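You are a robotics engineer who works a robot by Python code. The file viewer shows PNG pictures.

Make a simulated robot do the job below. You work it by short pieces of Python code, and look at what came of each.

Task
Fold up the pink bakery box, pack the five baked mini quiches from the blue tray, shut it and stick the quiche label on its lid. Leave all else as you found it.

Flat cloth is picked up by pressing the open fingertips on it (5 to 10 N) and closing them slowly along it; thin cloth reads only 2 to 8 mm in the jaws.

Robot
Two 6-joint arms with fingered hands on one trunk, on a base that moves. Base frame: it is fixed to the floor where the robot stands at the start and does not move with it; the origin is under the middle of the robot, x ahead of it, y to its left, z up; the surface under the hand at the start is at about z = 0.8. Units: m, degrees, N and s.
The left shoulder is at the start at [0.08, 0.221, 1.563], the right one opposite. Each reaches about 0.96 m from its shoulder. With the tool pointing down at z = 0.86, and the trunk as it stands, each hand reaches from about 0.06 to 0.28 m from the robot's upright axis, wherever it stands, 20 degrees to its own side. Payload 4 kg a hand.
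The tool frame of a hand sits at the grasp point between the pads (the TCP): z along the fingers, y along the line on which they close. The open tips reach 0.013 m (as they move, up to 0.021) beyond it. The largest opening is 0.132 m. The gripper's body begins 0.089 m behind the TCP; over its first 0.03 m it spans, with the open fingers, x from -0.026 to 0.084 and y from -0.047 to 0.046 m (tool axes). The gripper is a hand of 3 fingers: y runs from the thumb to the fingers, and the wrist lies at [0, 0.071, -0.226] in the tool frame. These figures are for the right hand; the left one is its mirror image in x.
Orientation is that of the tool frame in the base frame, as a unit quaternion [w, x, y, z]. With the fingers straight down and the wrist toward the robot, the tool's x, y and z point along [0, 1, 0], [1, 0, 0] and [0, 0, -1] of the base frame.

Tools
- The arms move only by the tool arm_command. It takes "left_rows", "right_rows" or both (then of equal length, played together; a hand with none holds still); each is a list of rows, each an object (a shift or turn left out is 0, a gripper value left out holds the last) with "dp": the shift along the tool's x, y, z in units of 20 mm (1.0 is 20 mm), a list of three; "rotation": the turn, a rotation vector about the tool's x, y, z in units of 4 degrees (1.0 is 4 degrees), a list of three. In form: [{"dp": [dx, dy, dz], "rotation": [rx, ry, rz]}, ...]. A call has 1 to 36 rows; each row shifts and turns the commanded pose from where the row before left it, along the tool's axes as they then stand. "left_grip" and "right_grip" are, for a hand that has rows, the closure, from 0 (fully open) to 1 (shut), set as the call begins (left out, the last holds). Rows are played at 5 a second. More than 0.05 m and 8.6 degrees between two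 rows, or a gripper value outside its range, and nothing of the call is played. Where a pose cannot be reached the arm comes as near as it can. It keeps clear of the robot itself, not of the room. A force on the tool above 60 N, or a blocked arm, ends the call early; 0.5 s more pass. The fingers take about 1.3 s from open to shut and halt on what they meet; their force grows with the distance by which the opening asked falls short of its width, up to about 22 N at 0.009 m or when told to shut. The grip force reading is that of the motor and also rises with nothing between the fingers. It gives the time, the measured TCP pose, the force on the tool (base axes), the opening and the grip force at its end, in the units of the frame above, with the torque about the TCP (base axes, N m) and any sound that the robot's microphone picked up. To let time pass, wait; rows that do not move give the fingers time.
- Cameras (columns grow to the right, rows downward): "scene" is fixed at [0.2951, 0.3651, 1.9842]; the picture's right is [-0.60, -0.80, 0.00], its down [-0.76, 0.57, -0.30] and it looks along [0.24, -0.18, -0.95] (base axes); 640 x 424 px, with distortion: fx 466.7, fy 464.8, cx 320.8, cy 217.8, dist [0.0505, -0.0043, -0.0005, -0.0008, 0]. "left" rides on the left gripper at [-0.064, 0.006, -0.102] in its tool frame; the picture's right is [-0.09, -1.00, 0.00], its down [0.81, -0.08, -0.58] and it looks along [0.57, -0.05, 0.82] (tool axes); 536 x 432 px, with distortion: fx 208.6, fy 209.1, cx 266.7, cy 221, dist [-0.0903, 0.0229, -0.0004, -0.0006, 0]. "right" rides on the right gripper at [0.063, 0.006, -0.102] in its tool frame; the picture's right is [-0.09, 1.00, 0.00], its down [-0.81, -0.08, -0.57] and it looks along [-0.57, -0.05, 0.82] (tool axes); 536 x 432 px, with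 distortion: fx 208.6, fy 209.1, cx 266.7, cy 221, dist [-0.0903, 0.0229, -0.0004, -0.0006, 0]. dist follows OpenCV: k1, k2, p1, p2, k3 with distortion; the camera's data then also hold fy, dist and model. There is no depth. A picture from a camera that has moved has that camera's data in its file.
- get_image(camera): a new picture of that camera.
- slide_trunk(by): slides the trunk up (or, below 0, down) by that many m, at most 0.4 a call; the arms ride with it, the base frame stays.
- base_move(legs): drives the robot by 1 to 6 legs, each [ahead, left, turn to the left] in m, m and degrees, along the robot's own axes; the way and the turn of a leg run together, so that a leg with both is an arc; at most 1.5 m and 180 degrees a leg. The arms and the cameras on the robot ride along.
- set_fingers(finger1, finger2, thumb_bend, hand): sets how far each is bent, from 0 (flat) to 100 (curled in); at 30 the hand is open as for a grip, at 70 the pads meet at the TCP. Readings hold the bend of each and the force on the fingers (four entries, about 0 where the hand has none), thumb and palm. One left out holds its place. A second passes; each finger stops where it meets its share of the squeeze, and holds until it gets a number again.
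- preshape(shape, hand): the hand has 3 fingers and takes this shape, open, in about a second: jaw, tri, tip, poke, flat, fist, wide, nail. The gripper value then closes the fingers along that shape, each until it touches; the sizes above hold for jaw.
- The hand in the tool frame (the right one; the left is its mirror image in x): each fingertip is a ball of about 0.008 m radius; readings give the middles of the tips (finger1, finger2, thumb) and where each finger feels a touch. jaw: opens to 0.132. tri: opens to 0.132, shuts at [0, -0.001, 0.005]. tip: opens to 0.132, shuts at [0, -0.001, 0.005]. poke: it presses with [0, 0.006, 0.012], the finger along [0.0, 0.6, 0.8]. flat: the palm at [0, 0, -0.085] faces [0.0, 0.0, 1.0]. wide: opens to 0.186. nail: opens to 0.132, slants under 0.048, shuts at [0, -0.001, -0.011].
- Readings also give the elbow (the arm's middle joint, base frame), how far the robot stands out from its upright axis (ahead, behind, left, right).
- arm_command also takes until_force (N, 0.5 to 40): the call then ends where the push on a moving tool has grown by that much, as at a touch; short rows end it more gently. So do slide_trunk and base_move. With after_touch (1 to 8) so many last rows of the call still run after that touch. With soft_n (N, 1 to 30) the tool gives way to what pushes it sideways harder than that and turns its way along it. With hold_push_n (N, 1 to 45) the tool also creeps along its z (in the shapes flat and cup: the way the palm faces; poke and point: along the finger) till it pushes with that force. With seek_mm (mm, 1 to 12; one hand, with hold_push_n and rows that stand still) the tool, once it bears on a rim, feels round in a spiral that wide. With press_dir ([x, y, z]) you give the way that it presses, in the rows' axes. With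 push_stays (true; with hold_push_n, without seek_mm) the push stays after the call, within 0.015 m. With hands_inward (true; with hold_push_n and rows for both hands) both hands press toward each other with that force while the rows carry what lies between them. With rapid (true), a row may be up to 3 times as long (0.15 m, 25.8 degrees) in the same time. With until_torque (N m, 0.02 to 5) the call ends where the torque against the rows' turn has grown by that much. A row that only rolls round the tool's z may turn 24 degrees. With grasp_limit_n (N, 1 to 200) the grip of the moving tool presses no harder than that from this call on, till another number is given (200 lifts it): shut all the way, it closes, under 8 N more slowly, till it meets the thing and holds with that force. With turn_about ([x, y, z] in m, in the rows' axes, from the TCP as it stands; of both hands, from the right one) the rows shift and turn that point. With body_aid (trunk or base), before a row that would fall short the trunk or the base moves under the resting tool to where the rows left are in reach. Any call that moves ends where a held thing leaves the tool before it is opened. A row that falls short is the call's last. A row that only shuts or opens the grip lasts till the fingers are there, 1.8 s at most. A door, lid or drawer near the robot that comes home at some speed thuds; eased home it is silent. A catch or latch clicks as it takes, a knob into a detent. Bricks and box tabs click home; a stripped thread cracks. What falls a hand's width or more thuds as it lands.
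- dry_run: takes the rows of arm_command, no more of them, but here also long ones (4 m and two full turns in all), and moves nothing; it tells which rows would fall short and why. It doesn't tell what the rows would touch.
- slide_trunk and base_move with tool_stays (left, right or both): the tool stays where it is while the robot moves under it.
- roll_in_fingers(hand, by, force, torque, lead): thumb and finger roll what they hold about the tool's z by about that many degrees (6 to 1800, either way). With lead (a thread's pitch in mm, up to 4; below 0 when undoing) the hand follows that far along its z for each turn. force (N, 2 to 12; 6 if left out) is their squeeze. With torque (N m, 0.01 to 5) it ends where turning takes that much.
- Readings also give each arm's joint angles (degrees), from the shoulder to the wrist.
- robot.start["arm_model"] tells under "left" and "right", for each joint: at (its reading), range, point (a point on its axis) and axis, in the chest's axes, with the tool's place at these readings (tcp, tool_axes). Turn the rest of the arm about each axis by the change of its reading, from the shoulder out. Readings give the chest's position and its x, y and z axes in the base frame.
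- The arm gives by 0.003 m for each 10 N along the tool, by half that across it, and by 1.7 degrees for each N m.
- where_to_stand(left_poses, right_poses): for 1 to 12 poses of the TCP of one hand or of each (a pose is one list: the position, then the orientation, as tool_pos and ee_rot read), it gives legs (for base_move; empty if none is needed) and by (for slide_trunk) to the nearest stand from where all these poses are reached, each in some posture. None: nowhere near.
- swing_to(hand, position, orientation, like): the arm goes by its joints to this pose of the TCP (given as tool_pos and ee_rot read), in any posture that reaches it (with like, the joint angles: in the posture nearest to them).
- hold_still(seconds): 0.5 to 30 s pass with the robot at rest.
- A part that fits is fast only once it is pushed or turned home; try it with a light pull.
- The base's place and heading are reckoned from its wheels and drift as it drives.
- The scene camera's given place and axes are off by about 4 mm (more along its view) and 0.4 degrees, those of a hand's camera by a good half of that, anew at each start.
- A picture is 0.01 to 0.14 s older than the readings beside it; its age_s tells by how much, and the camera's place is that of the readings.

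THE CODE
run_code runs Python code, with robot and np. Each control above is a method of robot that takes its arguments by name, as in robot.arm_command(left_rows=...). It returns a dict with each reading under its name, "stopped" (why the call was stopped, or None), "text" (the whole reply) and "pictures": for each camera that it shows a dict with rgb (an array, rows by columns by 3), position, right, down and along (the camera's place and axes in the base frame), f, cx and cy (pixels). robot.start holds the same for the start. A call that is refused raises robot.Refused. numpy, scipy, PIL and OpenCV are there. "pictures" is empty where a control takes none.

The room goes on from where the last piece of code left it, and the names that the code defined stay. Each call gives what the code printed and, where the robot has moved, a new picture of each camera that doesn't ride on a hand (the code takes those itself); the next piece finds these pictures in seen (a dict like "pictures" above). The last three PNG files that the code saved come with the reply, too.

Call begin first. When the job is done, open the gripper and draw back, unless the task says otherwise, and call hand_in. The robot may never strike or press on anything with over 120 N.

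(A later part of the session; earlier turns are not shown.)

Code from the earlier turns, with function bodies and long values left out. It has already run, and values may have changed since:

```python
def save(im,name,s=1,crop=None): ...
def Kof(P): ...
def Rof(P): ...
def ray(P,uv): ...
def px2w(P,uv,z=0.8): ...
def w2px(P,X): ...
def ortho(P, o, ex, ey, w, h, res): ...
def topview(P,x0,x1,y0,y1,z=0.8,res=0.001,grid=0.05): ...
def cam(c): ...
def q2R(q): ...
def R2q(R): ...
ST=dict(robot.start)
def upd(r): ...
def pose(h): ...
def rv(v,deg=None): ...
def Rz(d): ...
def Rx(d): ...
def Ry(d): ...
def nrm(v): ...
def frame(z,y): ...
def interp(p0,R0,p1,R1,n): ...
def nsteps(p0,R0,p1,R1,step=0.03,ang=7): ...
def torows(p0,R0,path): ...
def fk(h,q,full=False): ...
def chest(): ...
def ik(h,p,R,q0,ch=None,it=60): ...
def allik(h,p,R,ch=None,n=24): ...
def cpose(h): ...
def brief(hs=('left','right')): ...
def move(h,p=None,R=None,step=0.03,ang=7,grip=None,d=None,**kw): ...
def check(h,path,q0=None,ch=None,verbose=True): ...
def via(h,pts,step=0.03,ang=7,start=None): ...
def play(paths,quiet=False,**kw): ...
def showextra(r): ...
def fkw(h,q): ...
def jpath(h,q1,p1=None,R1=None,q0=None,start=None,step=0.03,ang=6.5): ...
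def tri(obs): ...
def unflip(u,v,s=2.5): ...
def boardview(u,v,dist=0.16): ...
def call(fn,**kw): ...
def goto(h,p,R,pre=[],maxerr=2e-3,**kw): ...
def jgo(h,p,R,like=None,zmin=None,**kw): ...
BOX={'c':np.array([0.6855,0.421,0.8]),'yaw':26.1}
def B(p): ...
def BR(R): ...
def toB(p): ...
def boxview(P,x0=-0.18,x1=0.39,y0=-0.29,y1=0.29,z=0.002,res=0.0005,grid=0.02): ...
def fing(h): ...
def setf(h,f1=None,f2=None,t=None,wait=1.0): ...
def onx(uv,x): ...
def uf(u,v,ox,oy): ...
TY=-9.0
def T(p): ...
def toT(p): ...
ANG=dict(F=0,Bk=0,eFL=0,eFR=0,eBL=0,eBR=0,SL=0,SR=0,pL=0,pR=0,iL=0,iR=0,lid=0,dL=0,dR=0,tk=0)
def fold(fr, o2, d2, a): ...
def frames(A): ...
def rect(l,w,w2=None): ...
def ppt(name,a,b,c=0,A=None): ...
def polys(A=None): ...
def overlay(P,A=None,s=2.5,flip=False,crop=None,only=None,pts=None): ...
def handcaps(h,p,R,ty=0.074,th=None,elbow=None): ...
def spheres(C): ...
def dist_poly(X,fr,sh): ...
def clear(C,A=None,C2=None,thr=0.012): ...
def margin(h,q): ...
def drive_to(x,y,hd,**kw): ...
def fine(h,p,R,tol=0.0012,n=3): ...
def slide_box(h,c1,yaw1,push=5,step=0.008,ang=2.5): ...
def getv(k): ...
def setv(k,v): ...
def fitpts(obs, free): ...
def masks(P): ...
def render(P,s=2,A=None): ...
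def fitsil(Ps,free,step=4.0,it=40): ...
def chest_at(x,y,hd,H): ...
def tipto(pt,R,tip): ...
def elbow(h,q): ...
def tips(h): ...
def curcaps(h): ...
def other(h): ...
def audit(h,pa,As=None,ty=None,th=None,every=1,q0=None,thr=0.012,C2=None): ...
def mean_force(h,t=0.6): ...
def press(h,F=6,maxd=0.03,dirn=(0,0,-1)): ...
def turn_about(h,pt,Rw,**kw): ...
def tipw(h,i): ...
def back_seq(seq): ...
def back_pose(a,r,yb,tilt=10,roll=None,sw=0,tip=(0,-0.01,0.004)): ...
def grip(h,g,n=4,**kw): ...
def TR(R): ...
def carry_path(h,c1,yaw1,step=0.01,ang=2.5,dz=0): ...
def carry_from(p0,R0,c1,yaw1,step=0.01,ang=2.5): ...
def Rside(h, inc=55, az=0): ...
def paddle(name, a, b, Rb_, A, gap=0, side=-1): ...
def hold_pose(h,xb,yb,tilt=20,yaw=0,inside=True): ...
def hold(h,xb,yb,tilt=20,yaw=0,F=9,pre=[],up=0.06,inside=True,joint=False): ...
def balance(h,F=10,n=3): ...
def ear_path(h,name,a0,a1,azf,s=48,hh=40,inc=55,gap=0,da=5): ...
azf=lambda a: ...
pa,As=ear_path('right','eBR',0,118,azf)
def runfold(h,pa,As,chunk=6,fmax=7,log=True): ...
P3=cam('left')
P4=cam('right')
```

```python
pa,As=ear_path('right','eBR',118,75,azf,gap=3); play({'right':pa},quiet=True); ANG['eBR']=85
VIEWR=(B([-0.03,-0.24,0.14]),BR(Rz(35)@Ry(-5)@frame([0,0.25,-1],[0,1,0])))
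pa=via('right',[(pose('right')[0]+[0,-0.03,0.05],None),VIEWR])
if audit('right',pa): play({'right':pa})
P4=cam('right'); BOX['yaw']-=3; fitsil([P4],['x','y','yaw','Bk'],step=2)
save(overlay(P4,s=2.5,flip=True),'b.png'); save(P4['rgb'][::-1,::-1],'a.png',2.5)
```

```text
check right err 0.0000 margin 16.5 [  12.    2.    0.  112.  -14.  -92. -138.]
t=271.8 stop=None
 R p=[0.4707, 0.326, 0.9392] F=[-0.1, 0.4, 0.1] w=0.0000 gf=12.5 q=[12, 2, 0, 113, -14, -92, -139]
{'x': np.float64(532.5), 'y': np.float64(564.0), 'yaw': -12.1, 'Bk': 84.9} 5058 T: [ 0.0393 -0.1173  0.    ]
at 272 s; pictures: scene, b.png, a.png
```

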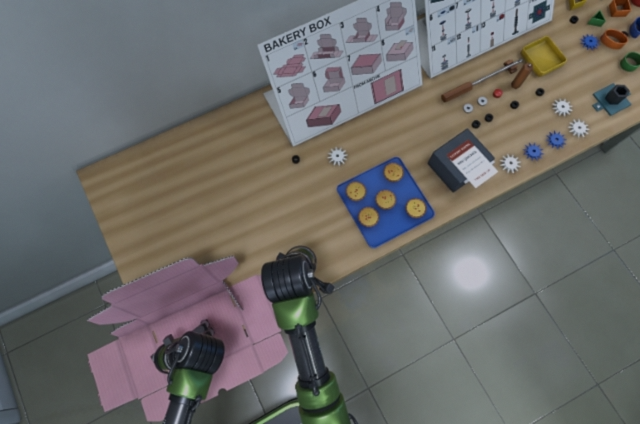

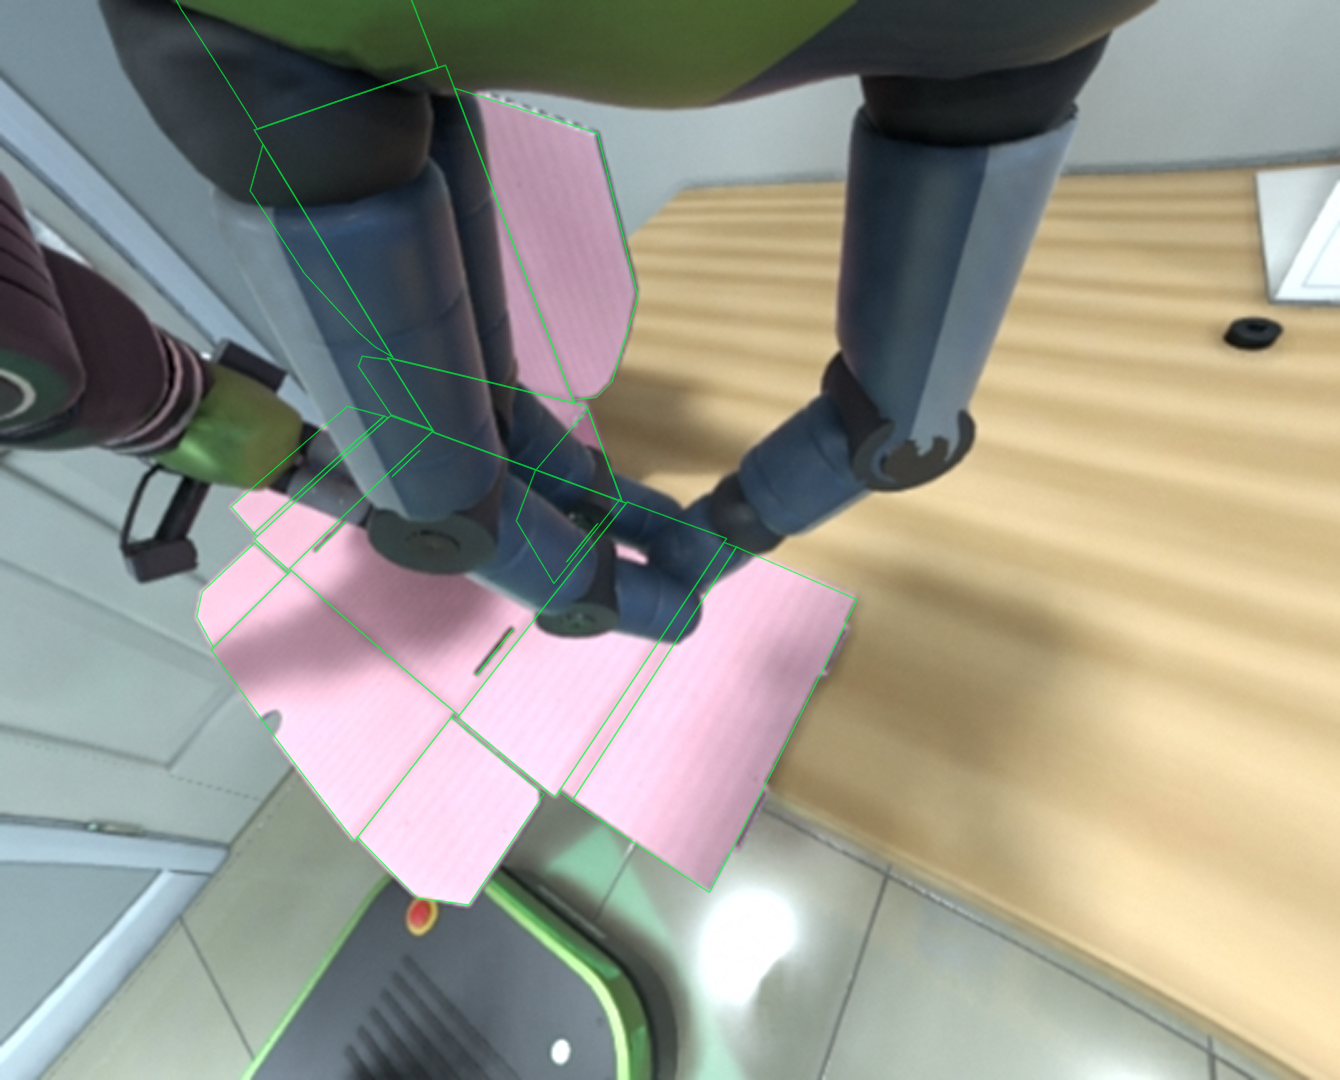

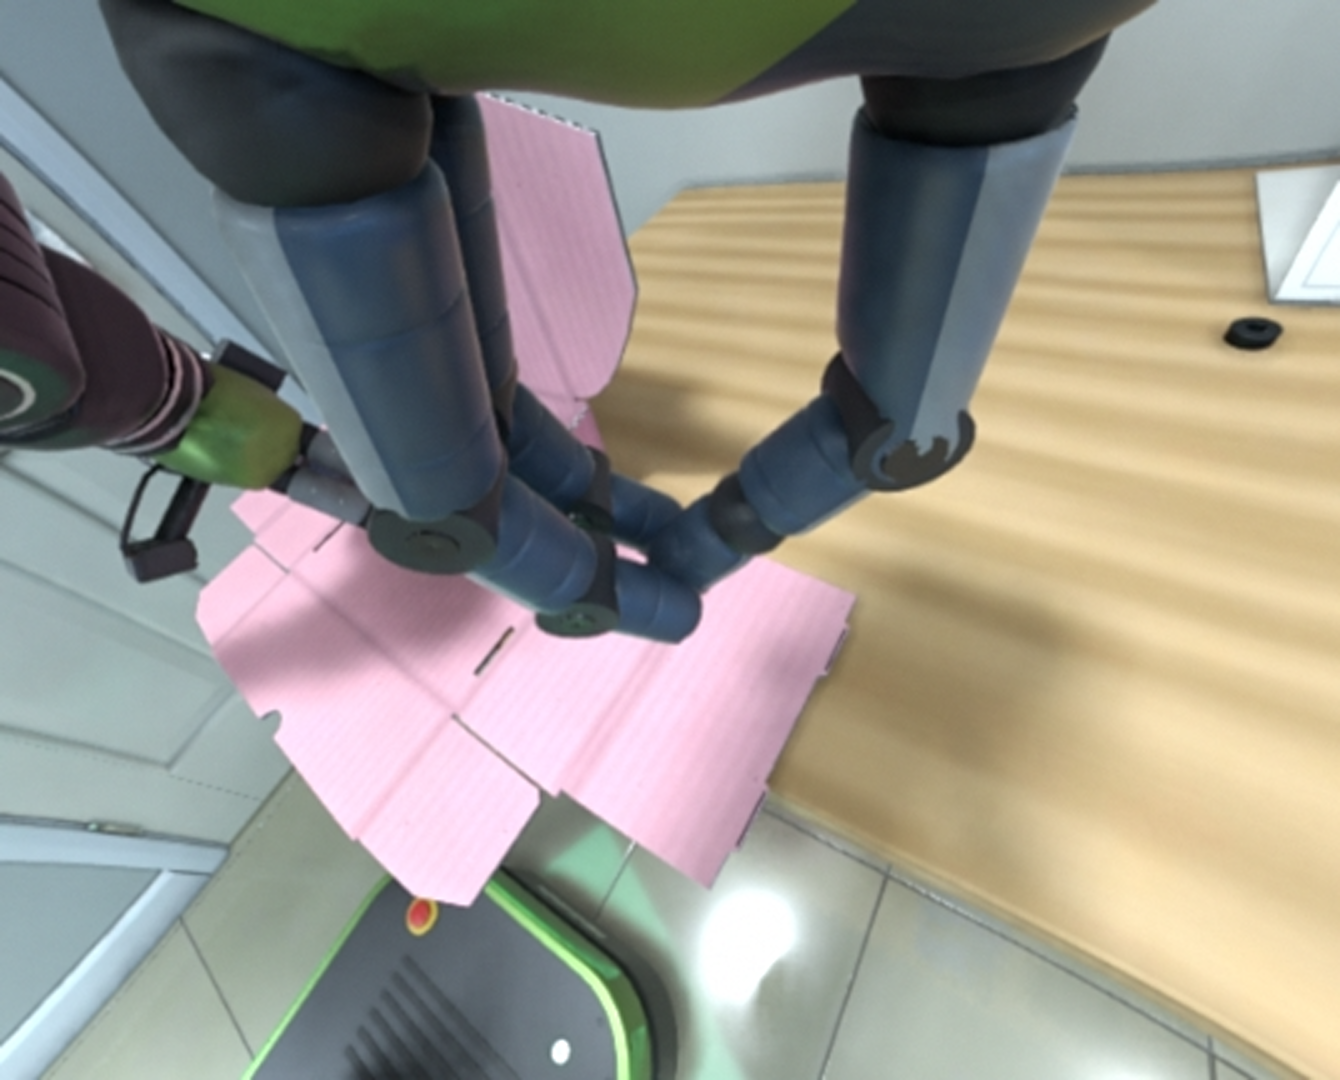

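```python
grip('right',0,n=5)
P4=cam('right'); fitsil([P4],['x','y','yaw','Bk','eBR'],step=2)
S=cam('scene')
save(overlay(P4,s=3.5,flip=True,crop=(130,60,450,400)),'a.png')
upd(robot.hold_still(seconds=20))
P5=cam('right'); S2=cam('scene'); fitsil([P5],['Bk','eBR'],step=2)
save(overlay(P5,s=3.5,flip=True,crop=(130,60,450,400)),'b.png')
```

```text
t=273.5 stop=None
 R p=[0.4706, 0.3262, 0.939] F=[0.2, -0.5, 0.2] w=0.1314 gf=0.1 q=[12, 2, 0, 112, -14, -92, -139]
right jaw [30.0, 30.0, 30.0] [[0.012, 0.0729, 0.0058], [-0.0126, 0.0736, 0.0053], [-0.0002, -0.0753, 0.0041]] forces [0.1, 0.0, 0.1, 0.0, 0.1, 0.0] w 0.1314
{'x': np.float64(532.5), 'y': np.float64(563.8), 'yaw': -12.0, 'Bk': 85.1, 'eBR': 85.0} 2762 T: [ 0.0393 -0.1175  0.    ]
{'Bk': 85.1, 'eBR': 85.0} 2744 T: [ 0.0393 -0.1175  0.    ]
at 294 s; pictures: scene, a.png, b.png
```

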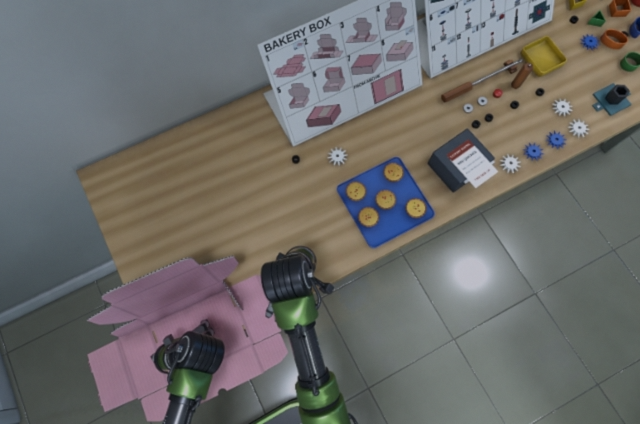

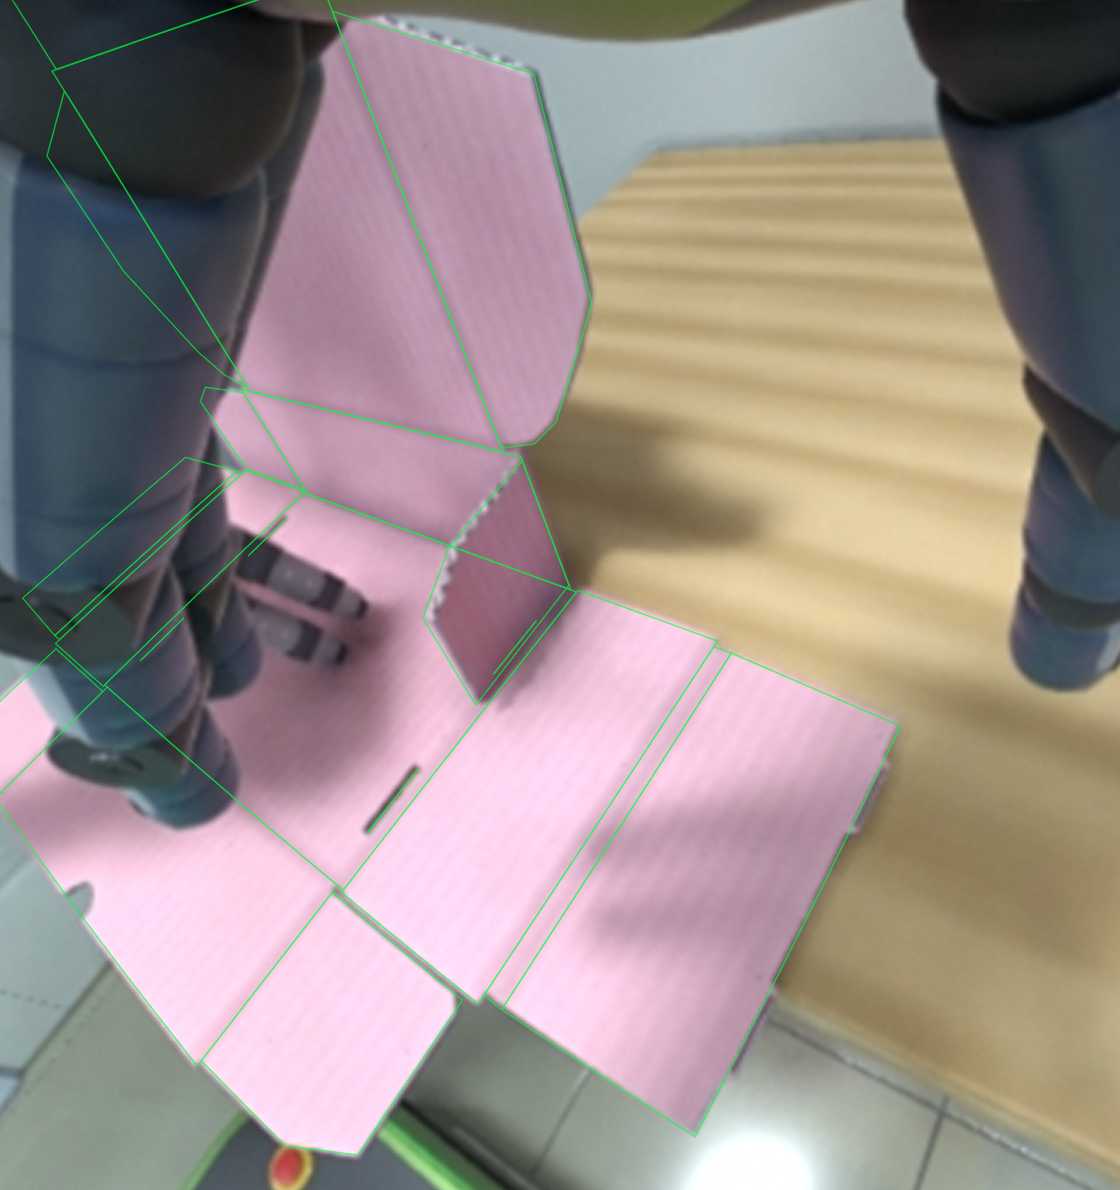

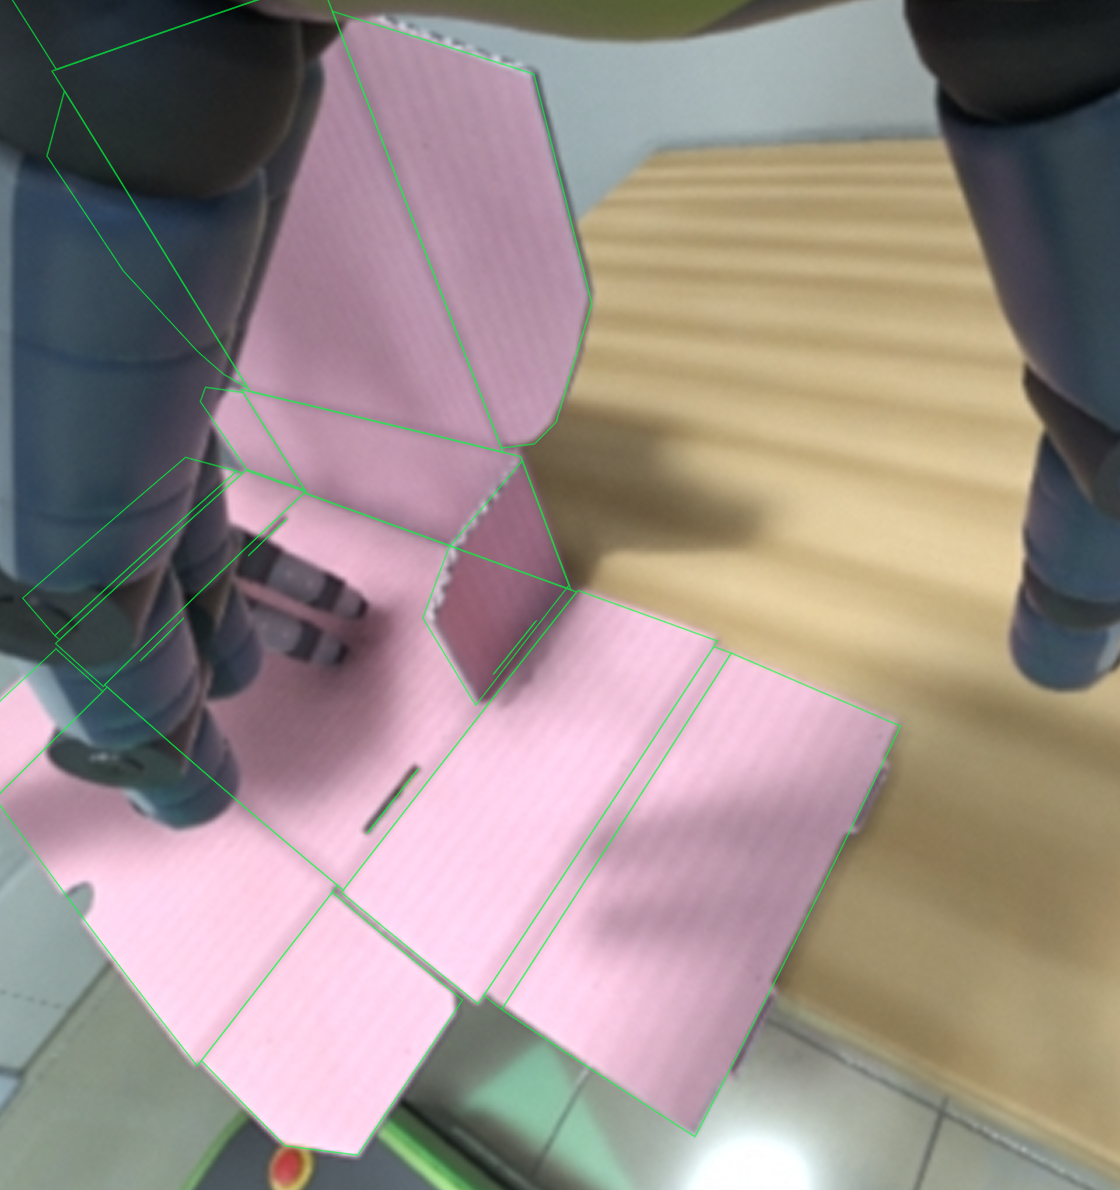

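```python
move('left',d=[0,0,0.015]); hold('left',0.022,0.04,tilt=6,up=0.012,F=12); balance('left',12)
setf('right',25,25,70)
THT=np.array([0,-0.010,0.004])
def thumb_path(name,a0,a1,Rf,r,b,gap=0,da=4,tip=THT):
    pa=[];As=[]
    for a in np.linspace(a0,a1,int(abs(a1-a0)/da)+2):
        A=dict(ANG); A[name]=a; R=BR(Rf(a)); pa.append((tipto(B(ppt(name,r,b,-9-gap,A)),R,tip),R)); As.append(A)
    return pa,As
def Rfront(p,az=0):
    p=np.radians(p); return Rz(az)@frame([np.cos(p),0,-np.sin(p)],[np.sin(p),0,np.cos(p)])
RfF=lambda a: Rfront(np.interp(a,[0,122],[25,35]),15)
paF,AsF=thumb_path('F',-18,122,RfF,56,-65)
for A in AsF: A['F']=max(A['F'],0)
pre=(paF[0][0]+Rz(BOX['yaw'])@[-0.04,0,0],paF[0][1])
sols=allik('right',*pre); print(sols)
q1=min(sols,key=lambda q:np.abs(q-ST['right_joint angles']).sum())
mid=(B([-0.19,-0.22,0.12]),pre[1]); qm=min(allik('right',*mid),key=lambda q:np.abs(q-q1).sum())
pa0=jpath('right',qm,*mid); pa0+=via('right',[(B([-0.23,-0.12,0.05]),None),pre,paF[0]],start=mid); audit('right',pa0)
audit('right',paF,AsF,every=3,q0=q1)
```

```text
t=294.3 stop=None
 L p=[0.5424, 0.5965, 0.8298] F=[-0.4, -1.2, 0.6] w=0.0912 gf=0.1 q=[-42, 13, 0, 76, -40, -102, -45]
check left err 0.0000 margin 11.9 [ -36.   23.    0.   63.  -36. -103.  -58.]
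  !! stopped in row 5 (left hand): the force on the tool changed by as much as was asked; the commanded pose now lies on the row's line, as far along as the tool got
t=303.5 stop=None
 L p=[0.5636, 0.5961, 0.8174] F=[-1.8, 0.1, 13.1] w=0.0920 gf=0.0 q=[-36, 23, 0, 61, -36, -102, -57]
 B: [0.0237 0.0381 0.0174] [5.6, 0.1, 0.0, 0.1, 8.1, 0.1]
left hold [8.3, 0.0, 0.0, 0.0, 2.7, 0.0]
right fingers [25.0, 25.0, 70.0] [[0.0118, 0.0804, 0.0027], [-0.0121, 0.0784, 0.0036], [-0.0002, -0.009, 0.0041]] forces [0.0, 0.0, 0.0, 0.0, 0.0, 0.0] w 0.0747
[array([-41.7139, -36.0026,   0.    , 102.4152, -17.252 , -45.9765,  40.052 ]), array([ -41.6632,  -36.0104,    0.    ,  102.4153,  162.7657,   45.9688, -140.0078])]
check right err 0.0002 margin 12.3 [-30. -32.   0. 101. -11. -46.  24.]
check right err 0.0001 margin 30.2 [-18. -22.   0. 113.  -2. -77.   6.]
   3 {'F': ('thtip', 5)}
   6 {'F': ('thtip', -1)}
   30 {'F': ('thtip', 0)}
   33 {'F': ('thtip', 0), 'other': ('f1tip', 'neck', 30)}
   36 {'F': ('thtip', 0), 'other': ('f1tip', 'neck', 28)}
at 309 s; pictures: scene
```

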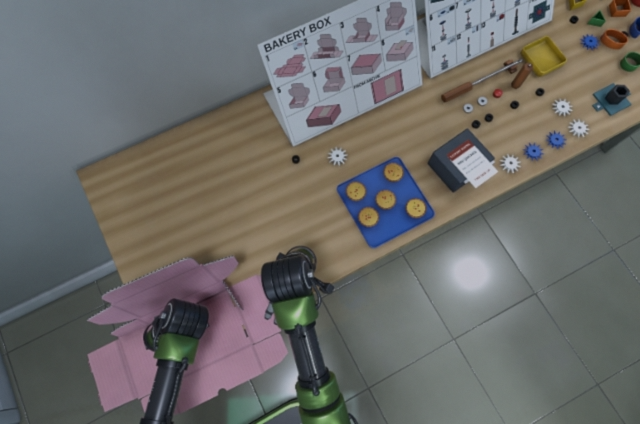

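```python
def balance(h,F=10,n=4,g=0.00016):
    for i in range(n):
        mean_force(h); ff=ST[h+'_finger forces']; f=ff[0]+ff[1]; t=ff[4]
        if abs(f-t)<0.3*F and abs(f+t-F)<0.2*F: break
        p,R=pose(h); pf=tipw(h,0 if ff[0]>=ff[1] else 1); pt=tipw(h,2); d=pf-pt; L=np.linalg.norm(d)
        dm=-np.clip((F-f-t)*0.0003,-0.002,0.002); dd=np.clip((f-t)*g*0.5,-0.001,0.001)
        dzf=dm+dd; dzt=dm-dd
        Rw=rv(nrm(np.cross(d,[0,0,1]))*(dzf-dzt)/L)
        move(h,pt+[0,0,dzt]+Rw@(p-pt),Rw@R,quiet=True)
    mean_force(h); print(h,'hold',ST[h+'_finger forces'])
balance('left',18)
paF,AsF=thumb_path('F',-18,122,RfF,58,-58)
pa0=jpath('right',qm,*mid); pa0+=via('right',[(B([-0.23,-0.12,0.05]),None),pre,paF[0]],start=mid)
rows=torows(*pose('right'),pa0); print(len(rows),robot.dry_run(right_rows=rows[:36])['text'])
play({'right':pa0}); fine('right',*paF[0])
P4=cam('right'); save(overlay(P4,s=2),'a.png')
```

```text
left hold [8.5, 0.1, 0.0, 0.0, 8.5, 0.1]
29 right hand would fall short: row 10, 11, 12, 13, 14, 15, 16, 17, 18, 19, 20, 21, 22, 23, 24, 25, 26, 27, 28 (row 10: the arm would meet the robot's body; short by 0.009 m and 7.0 degrees; another posture of the arm reaches the last pose; with body_aid the robot looks for a place from which the rows are in reach)
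right fingertips at the last pose, as now bent (base frame): [[0.431, 0.548, 0.856], [0.432, 0.524, 0.855], [0.396, 0.534, 0.775]]
  !! right hand out of reach, approached as far as the arm can: row 10 (row 10: the arm would meet the robot's body; short by 0.009 m and 7.0 degrees)
t=314.0 stop=None
 R p=[0.3543, 0.3585, 0.8878] F=[-0.5, -0.1, -0.5] w=0.0747 gf=0.0 q=[37, -24, 0, 122, 6, -84, -104]
Traceback (most recent call last):
  File "code51", line 16, in <module>
    play({'right':pa0}); fine('right',*paF[0])
                         ~~~~^^^^^^^^^^^^^^^^^
  File "code23", line 6, in fine
    play({h:[(np.array(p),R)]},quiet=True)
    ~~~~^^^^^^^^^^^^^^^^^^^^^^^^^^^^^^^^^^
  File "code6", line 10, in play
    r=upd(robot.arm_command(**{h+'_rows':rows[h][i:i+36] for h in rows},**kw))
          ~~~~~~~~~~~~~~~~~^^^^^^^^^^^^^^^^^^^^^^^^^^^^^^^^^^^^^^^^^^^^^^^^^^
Refused: row 1 steps farther than a row can; nothing moved
at 314 s; pictures: scene
```

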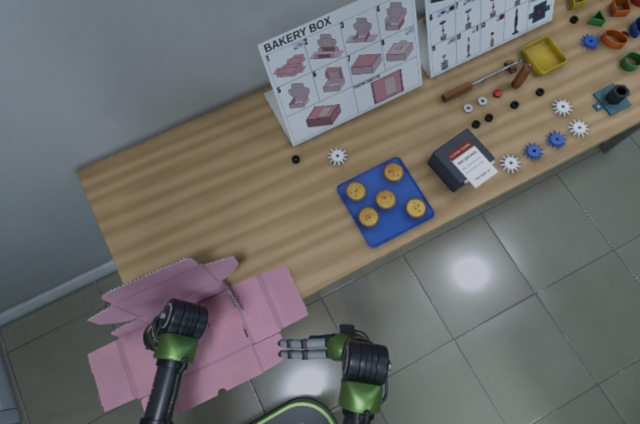

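```python
def dry(h,pa,show=True):
    if len(pa)>36: idx=np.unique(np.round(np.linspace(0,len(pa)-1,36)).astype(int)); pa=[pa[i] for i in idx]
    t=robot.dry_run(**{h+'_rows':torows(*pose(h),pa)})['text']; ok='every row is in reach' in t
    if not ok and show: print('DRY:',t.split('\n')[0])
    return ok
def go(h,pa,**kw):
    if not dry(h,pa): raise RuntimeError('dry run fails')
    r=play({h:pa},**kw)
    if 'out of reach' in r['text']: raise RuntimeError('fell short')
    return r
move('left',d=[0,0,0.025])
t=T([-0.545,-0.09,0]); r=drive_to(t[0],t[1],ST['robot x, y, heading'][2],tool_stays='left')
r=call('slide_trunk',by=-0.03,tool_stays='both')
P3=cam('left');P4=cam('right'); save(overlay(P3,s=2,flip=True),'a.png'); save(overlay(P4,s=2),'b.png')
RfF=lambda a: Rfront(np.interp(a,[0,122],[25,35]),20)
paF,AsF=thumb_path('F',-18,122,RfF,58,-58)
for A in AsF: A['F']=max(A['F'],0)
pre=(paF[0][0]+Rz(BOX['yaw'])@[-0.04,0,0],paF[0][1])
pa0=via('right',[(B([-0.24,-0.14,0.05]),pre[1]),pre,paF[0]]); audit('right',pa0+paF,[ANG]*len(pa0)+AsF,every=3); print(dry('right',pa0+paF))
```

```text
t=315.0 stop=None
 L p=[0.5632, 0.5977, 0.8335] F=[0.0, -0.4, 0.0] w=0.0926 gf=0.0 q=[-36, 22, 0, 66, -36, -105, -59]
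t=317.5 stop=None
 L p=[0.565, 0.6009, 0.8349] F=[-0.6, -0.3, 0.4] w=0.0933 gf=0.0 q=[-29, 35, 0, 45, -37, -94, -60]
 R p=[0.2686, 0.3461, 0.8859] F=[-0.5, 0.2, 0.1] w=0.0747 gf=0.0 q=[38, -24, 0, 122, 6, -83, -104]
 base [-0.0418, 0.6878, -8.4] chest [-0.0385, 0.6855, 1.4424]
t=318.5 stop=None
 L p=[0.5651, 0.5992, 0.8345] F=[-0.2, -0.9, 0.5] w=0.0933 gf=0.0 q=[-29, 33, 0, 53, -38, -99, -64]
 R p=[0.2682, 0.3457, 0.8863] F=[-1.0, 0.0, -0.7] w=0.0747 gf=0.1 q=[38, -24, 0, 126, 6, -88, -104]
 base [-0.0417, 0.6878, -8.4] chest [-0.0378, 0.6839, 1.4128]
check right err 0.0001 margin 20.4 [-17.  -8.   0. 107.  -0. -84.   0.]
   18 {'F': ('thtip', 5)}
   21 {'F': ('thtip', -1)}
   39 {'F': ('thtip', -1), 'other': ('f1tip', 'cam', 26)}
   42 {'F': ('thtip', -1), 'other': ('f1tip', 'cam', 23)}
   45 {'F': ('thtip', 0), 'other': ('f1tip', 'cam', 25)}
   48 {'F': ('thtip', 0), 'other': ('f1tip', 'cam', 28)}
   51 {'F': ('thtip', 0), 'other': ('f1tip', 'f2a', 23)}
DRY: right hand would fall short: row 1, 2, 3, 4, 5, 6, 7, 8, 9, 10, 11, 12, 13, 14, 15, 16, 17, 18, 19, 20, 21, 22, 23, 24, 25, 26, 27, 28, 29, 30, 31, 32, 33, 34, 35, 36 (row 1: the arm would meet the robot's body; short by 0.015 m and 6.0 degrees; another posture of the arm reaches the last pose; with body_aid the robot looks for a place from which the rows are in reach)
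False
at 319 s; pictures: scene, a.png, b.png
```

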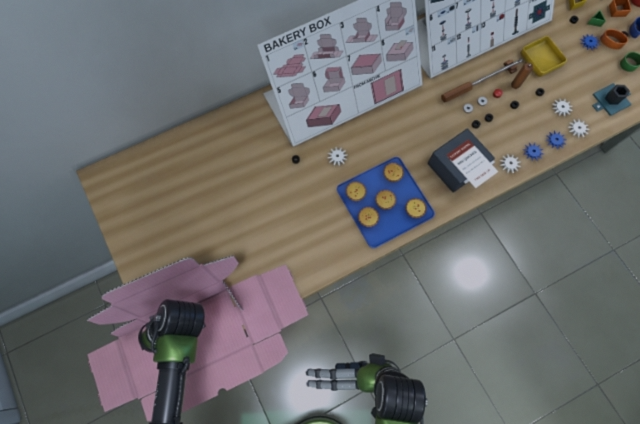

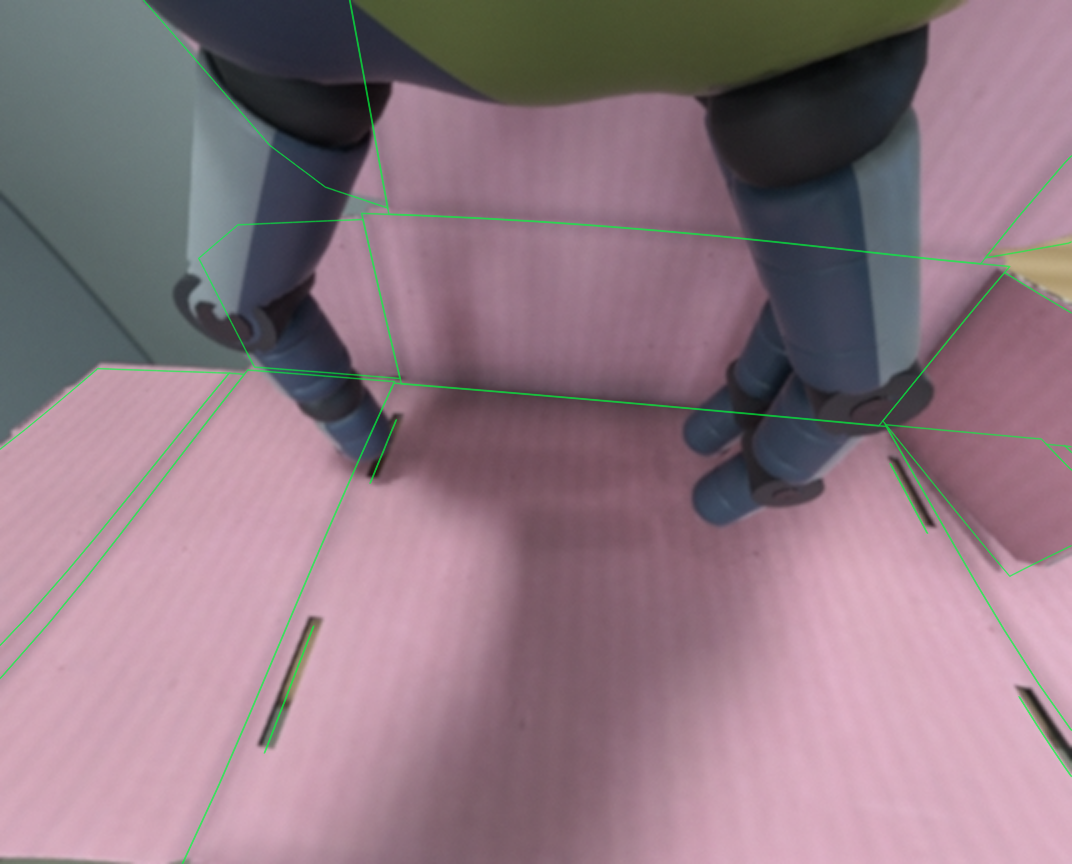

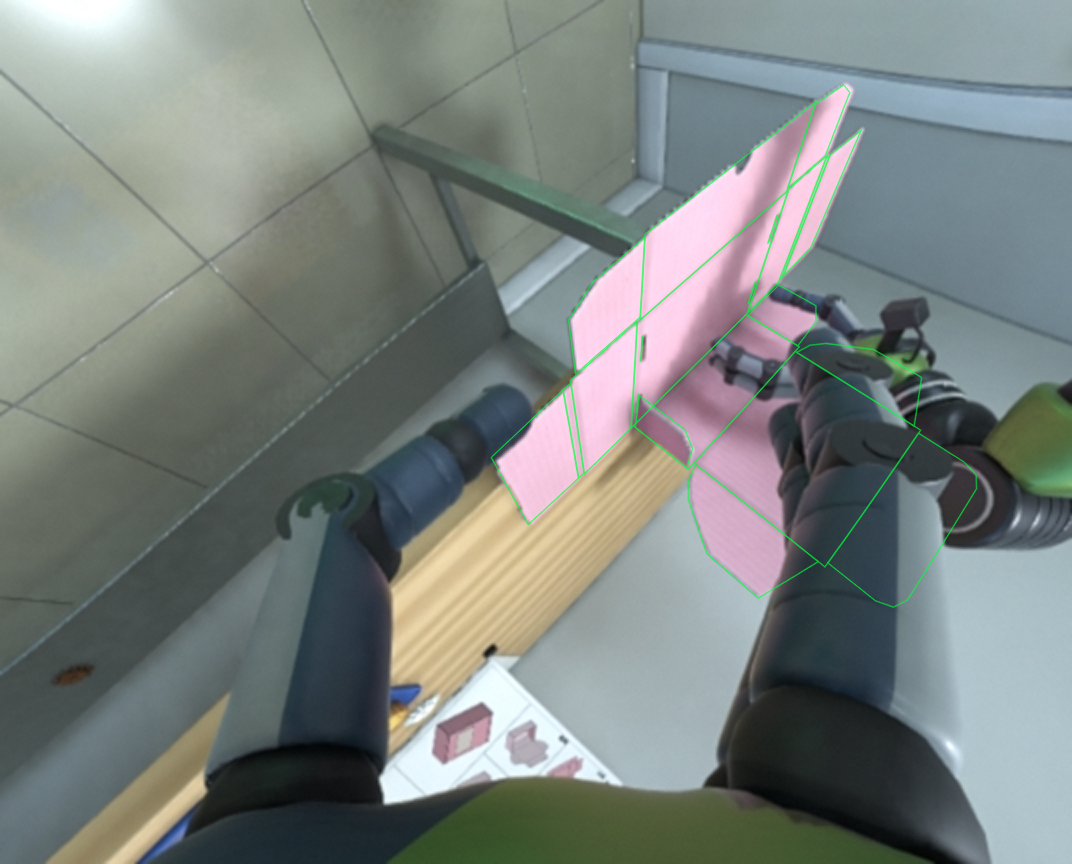

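```python
p,R=pose('right')
pa0=via('right',[(p+Rz(TY)@[0.08,0.05,0.02],None),(B([-0.18,-0.12,0.08]),pre[1]),pre,paF[0]]); audit('right',pa0); print(np.round(check('right',pa0)[2][::2])); print(dry('right',pa0+paF))
```

```text
check right err 0.0001 margin 21.3 [-23. -22.   0. 100.  -4. -54.   8.]
check right err 0.0001 margin 21.3 [-23. -22.   0. 100.  -4. -54.   8.]
[[ 31. -21.   0. 126.   4. -89. -97.]
 [ 22. -17.   0. 124.   2. -91. -88.]
 [ 17. -18.   0. 124.   2. -91. -77.]
 [ 14. -24.   0. 125.   5. -85. -61.]
 [  7. -29.   0. 126.   6. -77. -43.]
 [ -4. -34.   0. 125.   5. -68. -20.]
 [-16. -34.   0. 119.   0. -61.  -1.]
 [-25. -29.   0. 109.  -4. -55.  10.]
 [-26. -24.   0. 102.  -5. -53.  11.]]
True
at 319 s; pictures: scene
```

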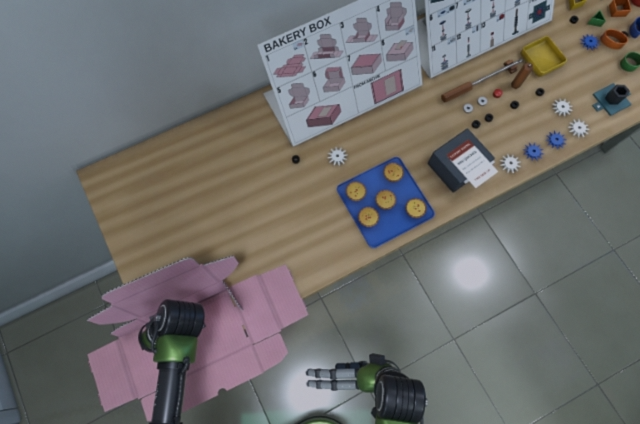

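```python
hold('left',0.022,0.038,tilt=6,up=0.012,F=16); balance('left',18)
go('right',pa0); fine('right',*paF[0])
P4=cam('right'); save(overlay(P4,s=2),'a.png')
runfold('right',paF[1:],AsF[1:],fmax=8)
P4=cam('right'); save(overlay(P4,s=2),'b.png')
```

```text
check left err 0.0001 margin 17.6 [-29.  34.   0.  50. -37. -97. -63.]
  !! stopped in row 6 (left hand): the force on the tool changed by as much as was asked; the commanded pose now lies on the row's line, as far along as the tool got
t=327.1 stop=None
 L p=[0.5622, 0.5967, 0.8176] F=[-1.3, 1.0, 14.3] w=0.0929 gf=0.0 q=[-30, 34, 0, 48, -37, -96, -61]
 B: [0.0222 0.0384 0.0176] [4.7, 0.0, 0.1, 0.0, 9.7, 0.0]
left hold [6.4, 0.1, 0.0, 0.0, 10.9, 0.0]
t=333.9 stop=None
 R p=[0.3924, 0.5373, 0.7866] F=[-0.1, 0.2, 0.0] w=0.0747 gf=0.0 q=[-24, -22, 0, 101, -4, -54, 9]
 fine err [ 0.062  -0.1873  0.2289]
{'F': 5} F [0.0, 0.8, -1.5] ff [0.0, 0.0, 0.0, 0.0, 1.7, 0.0] err [ 2.2 -1.6 -1.4] hold [6.9, 0.0, 0.1, 0.0, 10.7, 0.1]
{'F': 29} F [-2.8, -2.0, -4.4] ff [0.0, 0.0, 0.0, 0.1, 4.4, 0.1] err [-1.3 -1.3 -0.2] hold [5.4, 0.0, 0.0, 0.1, 12.2, 0.1]
{'F': 52} F [-1.9, -0.4, -2.9] ff [0.0, 0.0, 0.0, 0.1, 3.2, 0.0] err [-0.3  3.5  0.5] hold [6.1, 0.0, 0.1, 0.0, 12.8, 0.0]
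{'F': 75} F [-4.3, -1.3, -1.0] ff [0.0, 0.0, 0.0, 0.1, 4.1, 0.1] err [-0.1 -2.2  0.5] hold [7.3, 0.1, 0.1, 0.0, 10.1, 0.0]
{'F': 99} F [-2.3, 0.2, 2.1] ff [0.0, 0.0, 0.0, 0.0, 2.9, 0.1] err [ 0.7 -0.1  1.5] hold [6.6, 0.1, 0.0, 0.0, 11.6, 0.1]
{'F': 122} F [-5.1, 1.2, 0.4] ff [0.0, 0.0, 0.0, 0.0, 4.1, 0.1] err [ 0.4 -0.7  0.7] hold [5.4, 0.1, 0.0, 0.0, 11.5, 0.0]
at 347 s; pictures: scene, a.png, b.png
```

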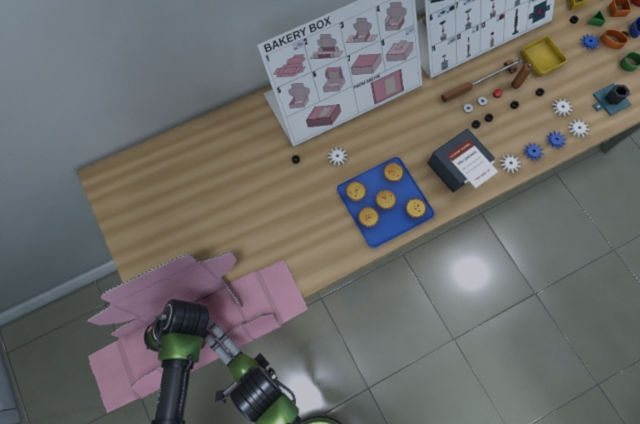

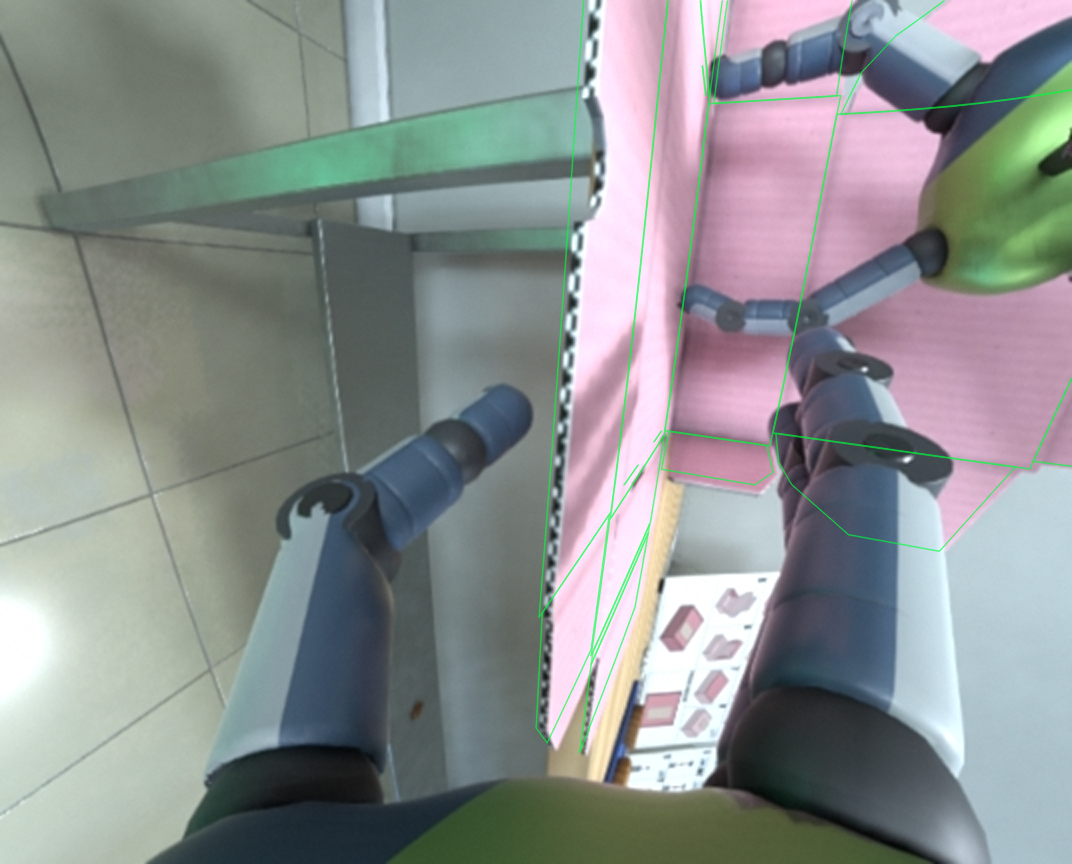

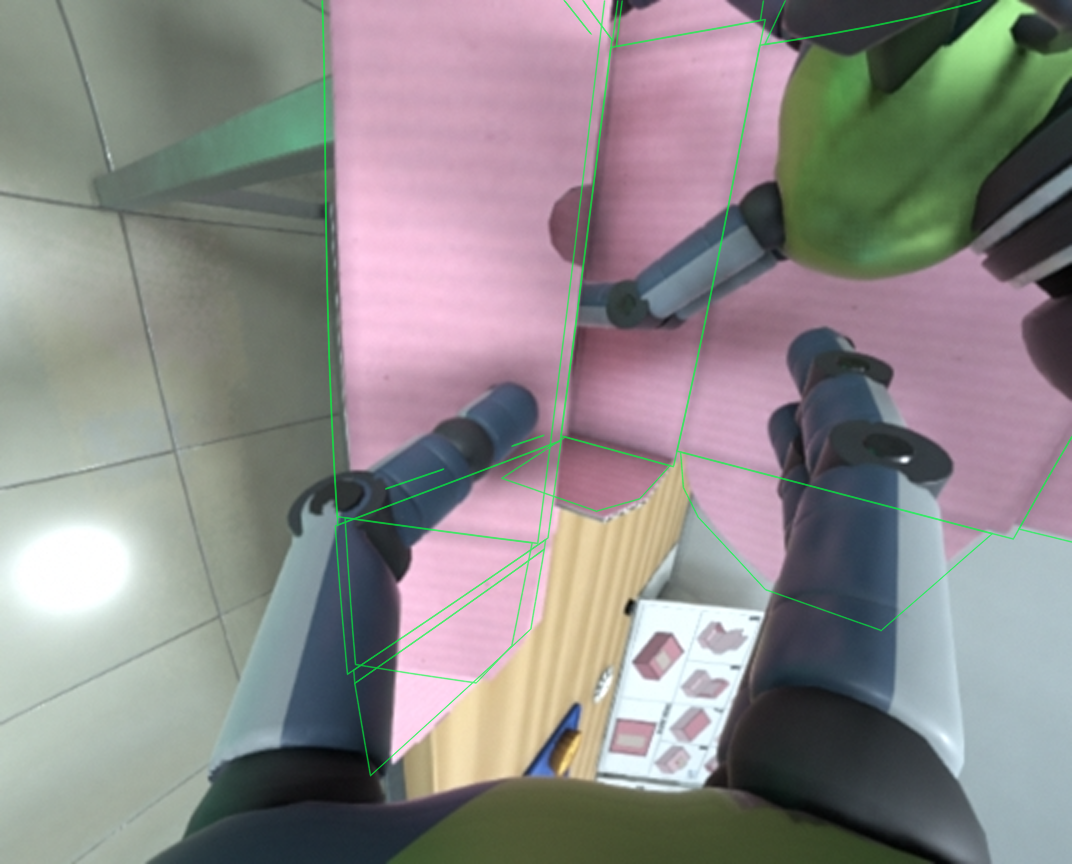

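```python
paB,AsB=thumb_path('F',122,70,RfF,58,-58); runfold('right',paB[1:],AsB[1:],chunk=3)
ANG['F']=87
VIEWR=(B([-0.06,-0.26,0.12]),BR(Rz(45)@Ry(-12)@frame([0,0.2,-1],[0,1,0])))
pa=via('right',[(pose('right')[0]+Rz(TY)@[-0.02,-0.03,0.06],None),VIEWR]); audit('right',pa)
go('right',pa,right_grip=0)
P4=cam('right'); fitsil([P4],['x','y','yaw','Bk','eBR','F'],step=2)
save(overlay(P4,s=3.5,flip=True,crop=(130,60,450,400)),'a.png')
```

```text
{'F': 111} F [-2.9, 0.7, -0.9] ff [0.1, 0.0, 0.1, 0.0, 2.9, 0.0] err [-1.6  0.2 -1.8] hold [6.2, 0.0, 0.0, 0.0, 11.6, 0.0]
{'F': 100} F [-2.2, 0.5, -0.3] ff [0.0, 0.0, 0.0, 0.0, 1.9, 0.1] err [ 1.5 -0.4 -0.4] hold [7.0, 0.0, 0.0, 0.0, 11.4, 0.0]
{'F': 89} F [-0.4, 0.5, 0.3] ff [0.0, 0.1, 0.0, 0.0, 0.4, 0.1] err [-0.8 -0.1  0.5] hold [5.1, 0.0, 0.0, 0.0, 13.2, 0.0]
{'F': 77} F [0.4, -0.2, 0.3] ff [0.0, 0.0, 0.0, 0.0, 0.1, 0.0] err [0.5 1.6 1.4] hold [6.7, 0.0, 0.1, 0.0, 11.7, 0.1]
{'F': 70} F [0.1, -0.2, 0.2] ff [0.0, 0.1, 0.0, 0.1, 0.1, 0.1] err [-1.   0.4 -2.8] hold [5.6, 0.0, 0.1, 0.0, 14.0, 0.1]
check right err 0.0000 margin 21.3 [  12.    3.    0.  111.   -8.  -85. -142.]
t=357.1 stop=None
 R p=[0.4177, 0.3208, 0.9203] F=[-0.3, -0.4, -0.8] w=0.1304 gf=0.1 q=[13, 3, 0, 112, -8, -85, -142]
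{'x': np.float64(536.9), 'y': np.float64(558.5), 'yaw': -9.8, 'Bk': 85.0, 'eBR': 85.0, 'F': 75.6} 1562 T: [ 0.0445 -0.1221  0.    ]
at 357 s; pictures: scene, a.png
```

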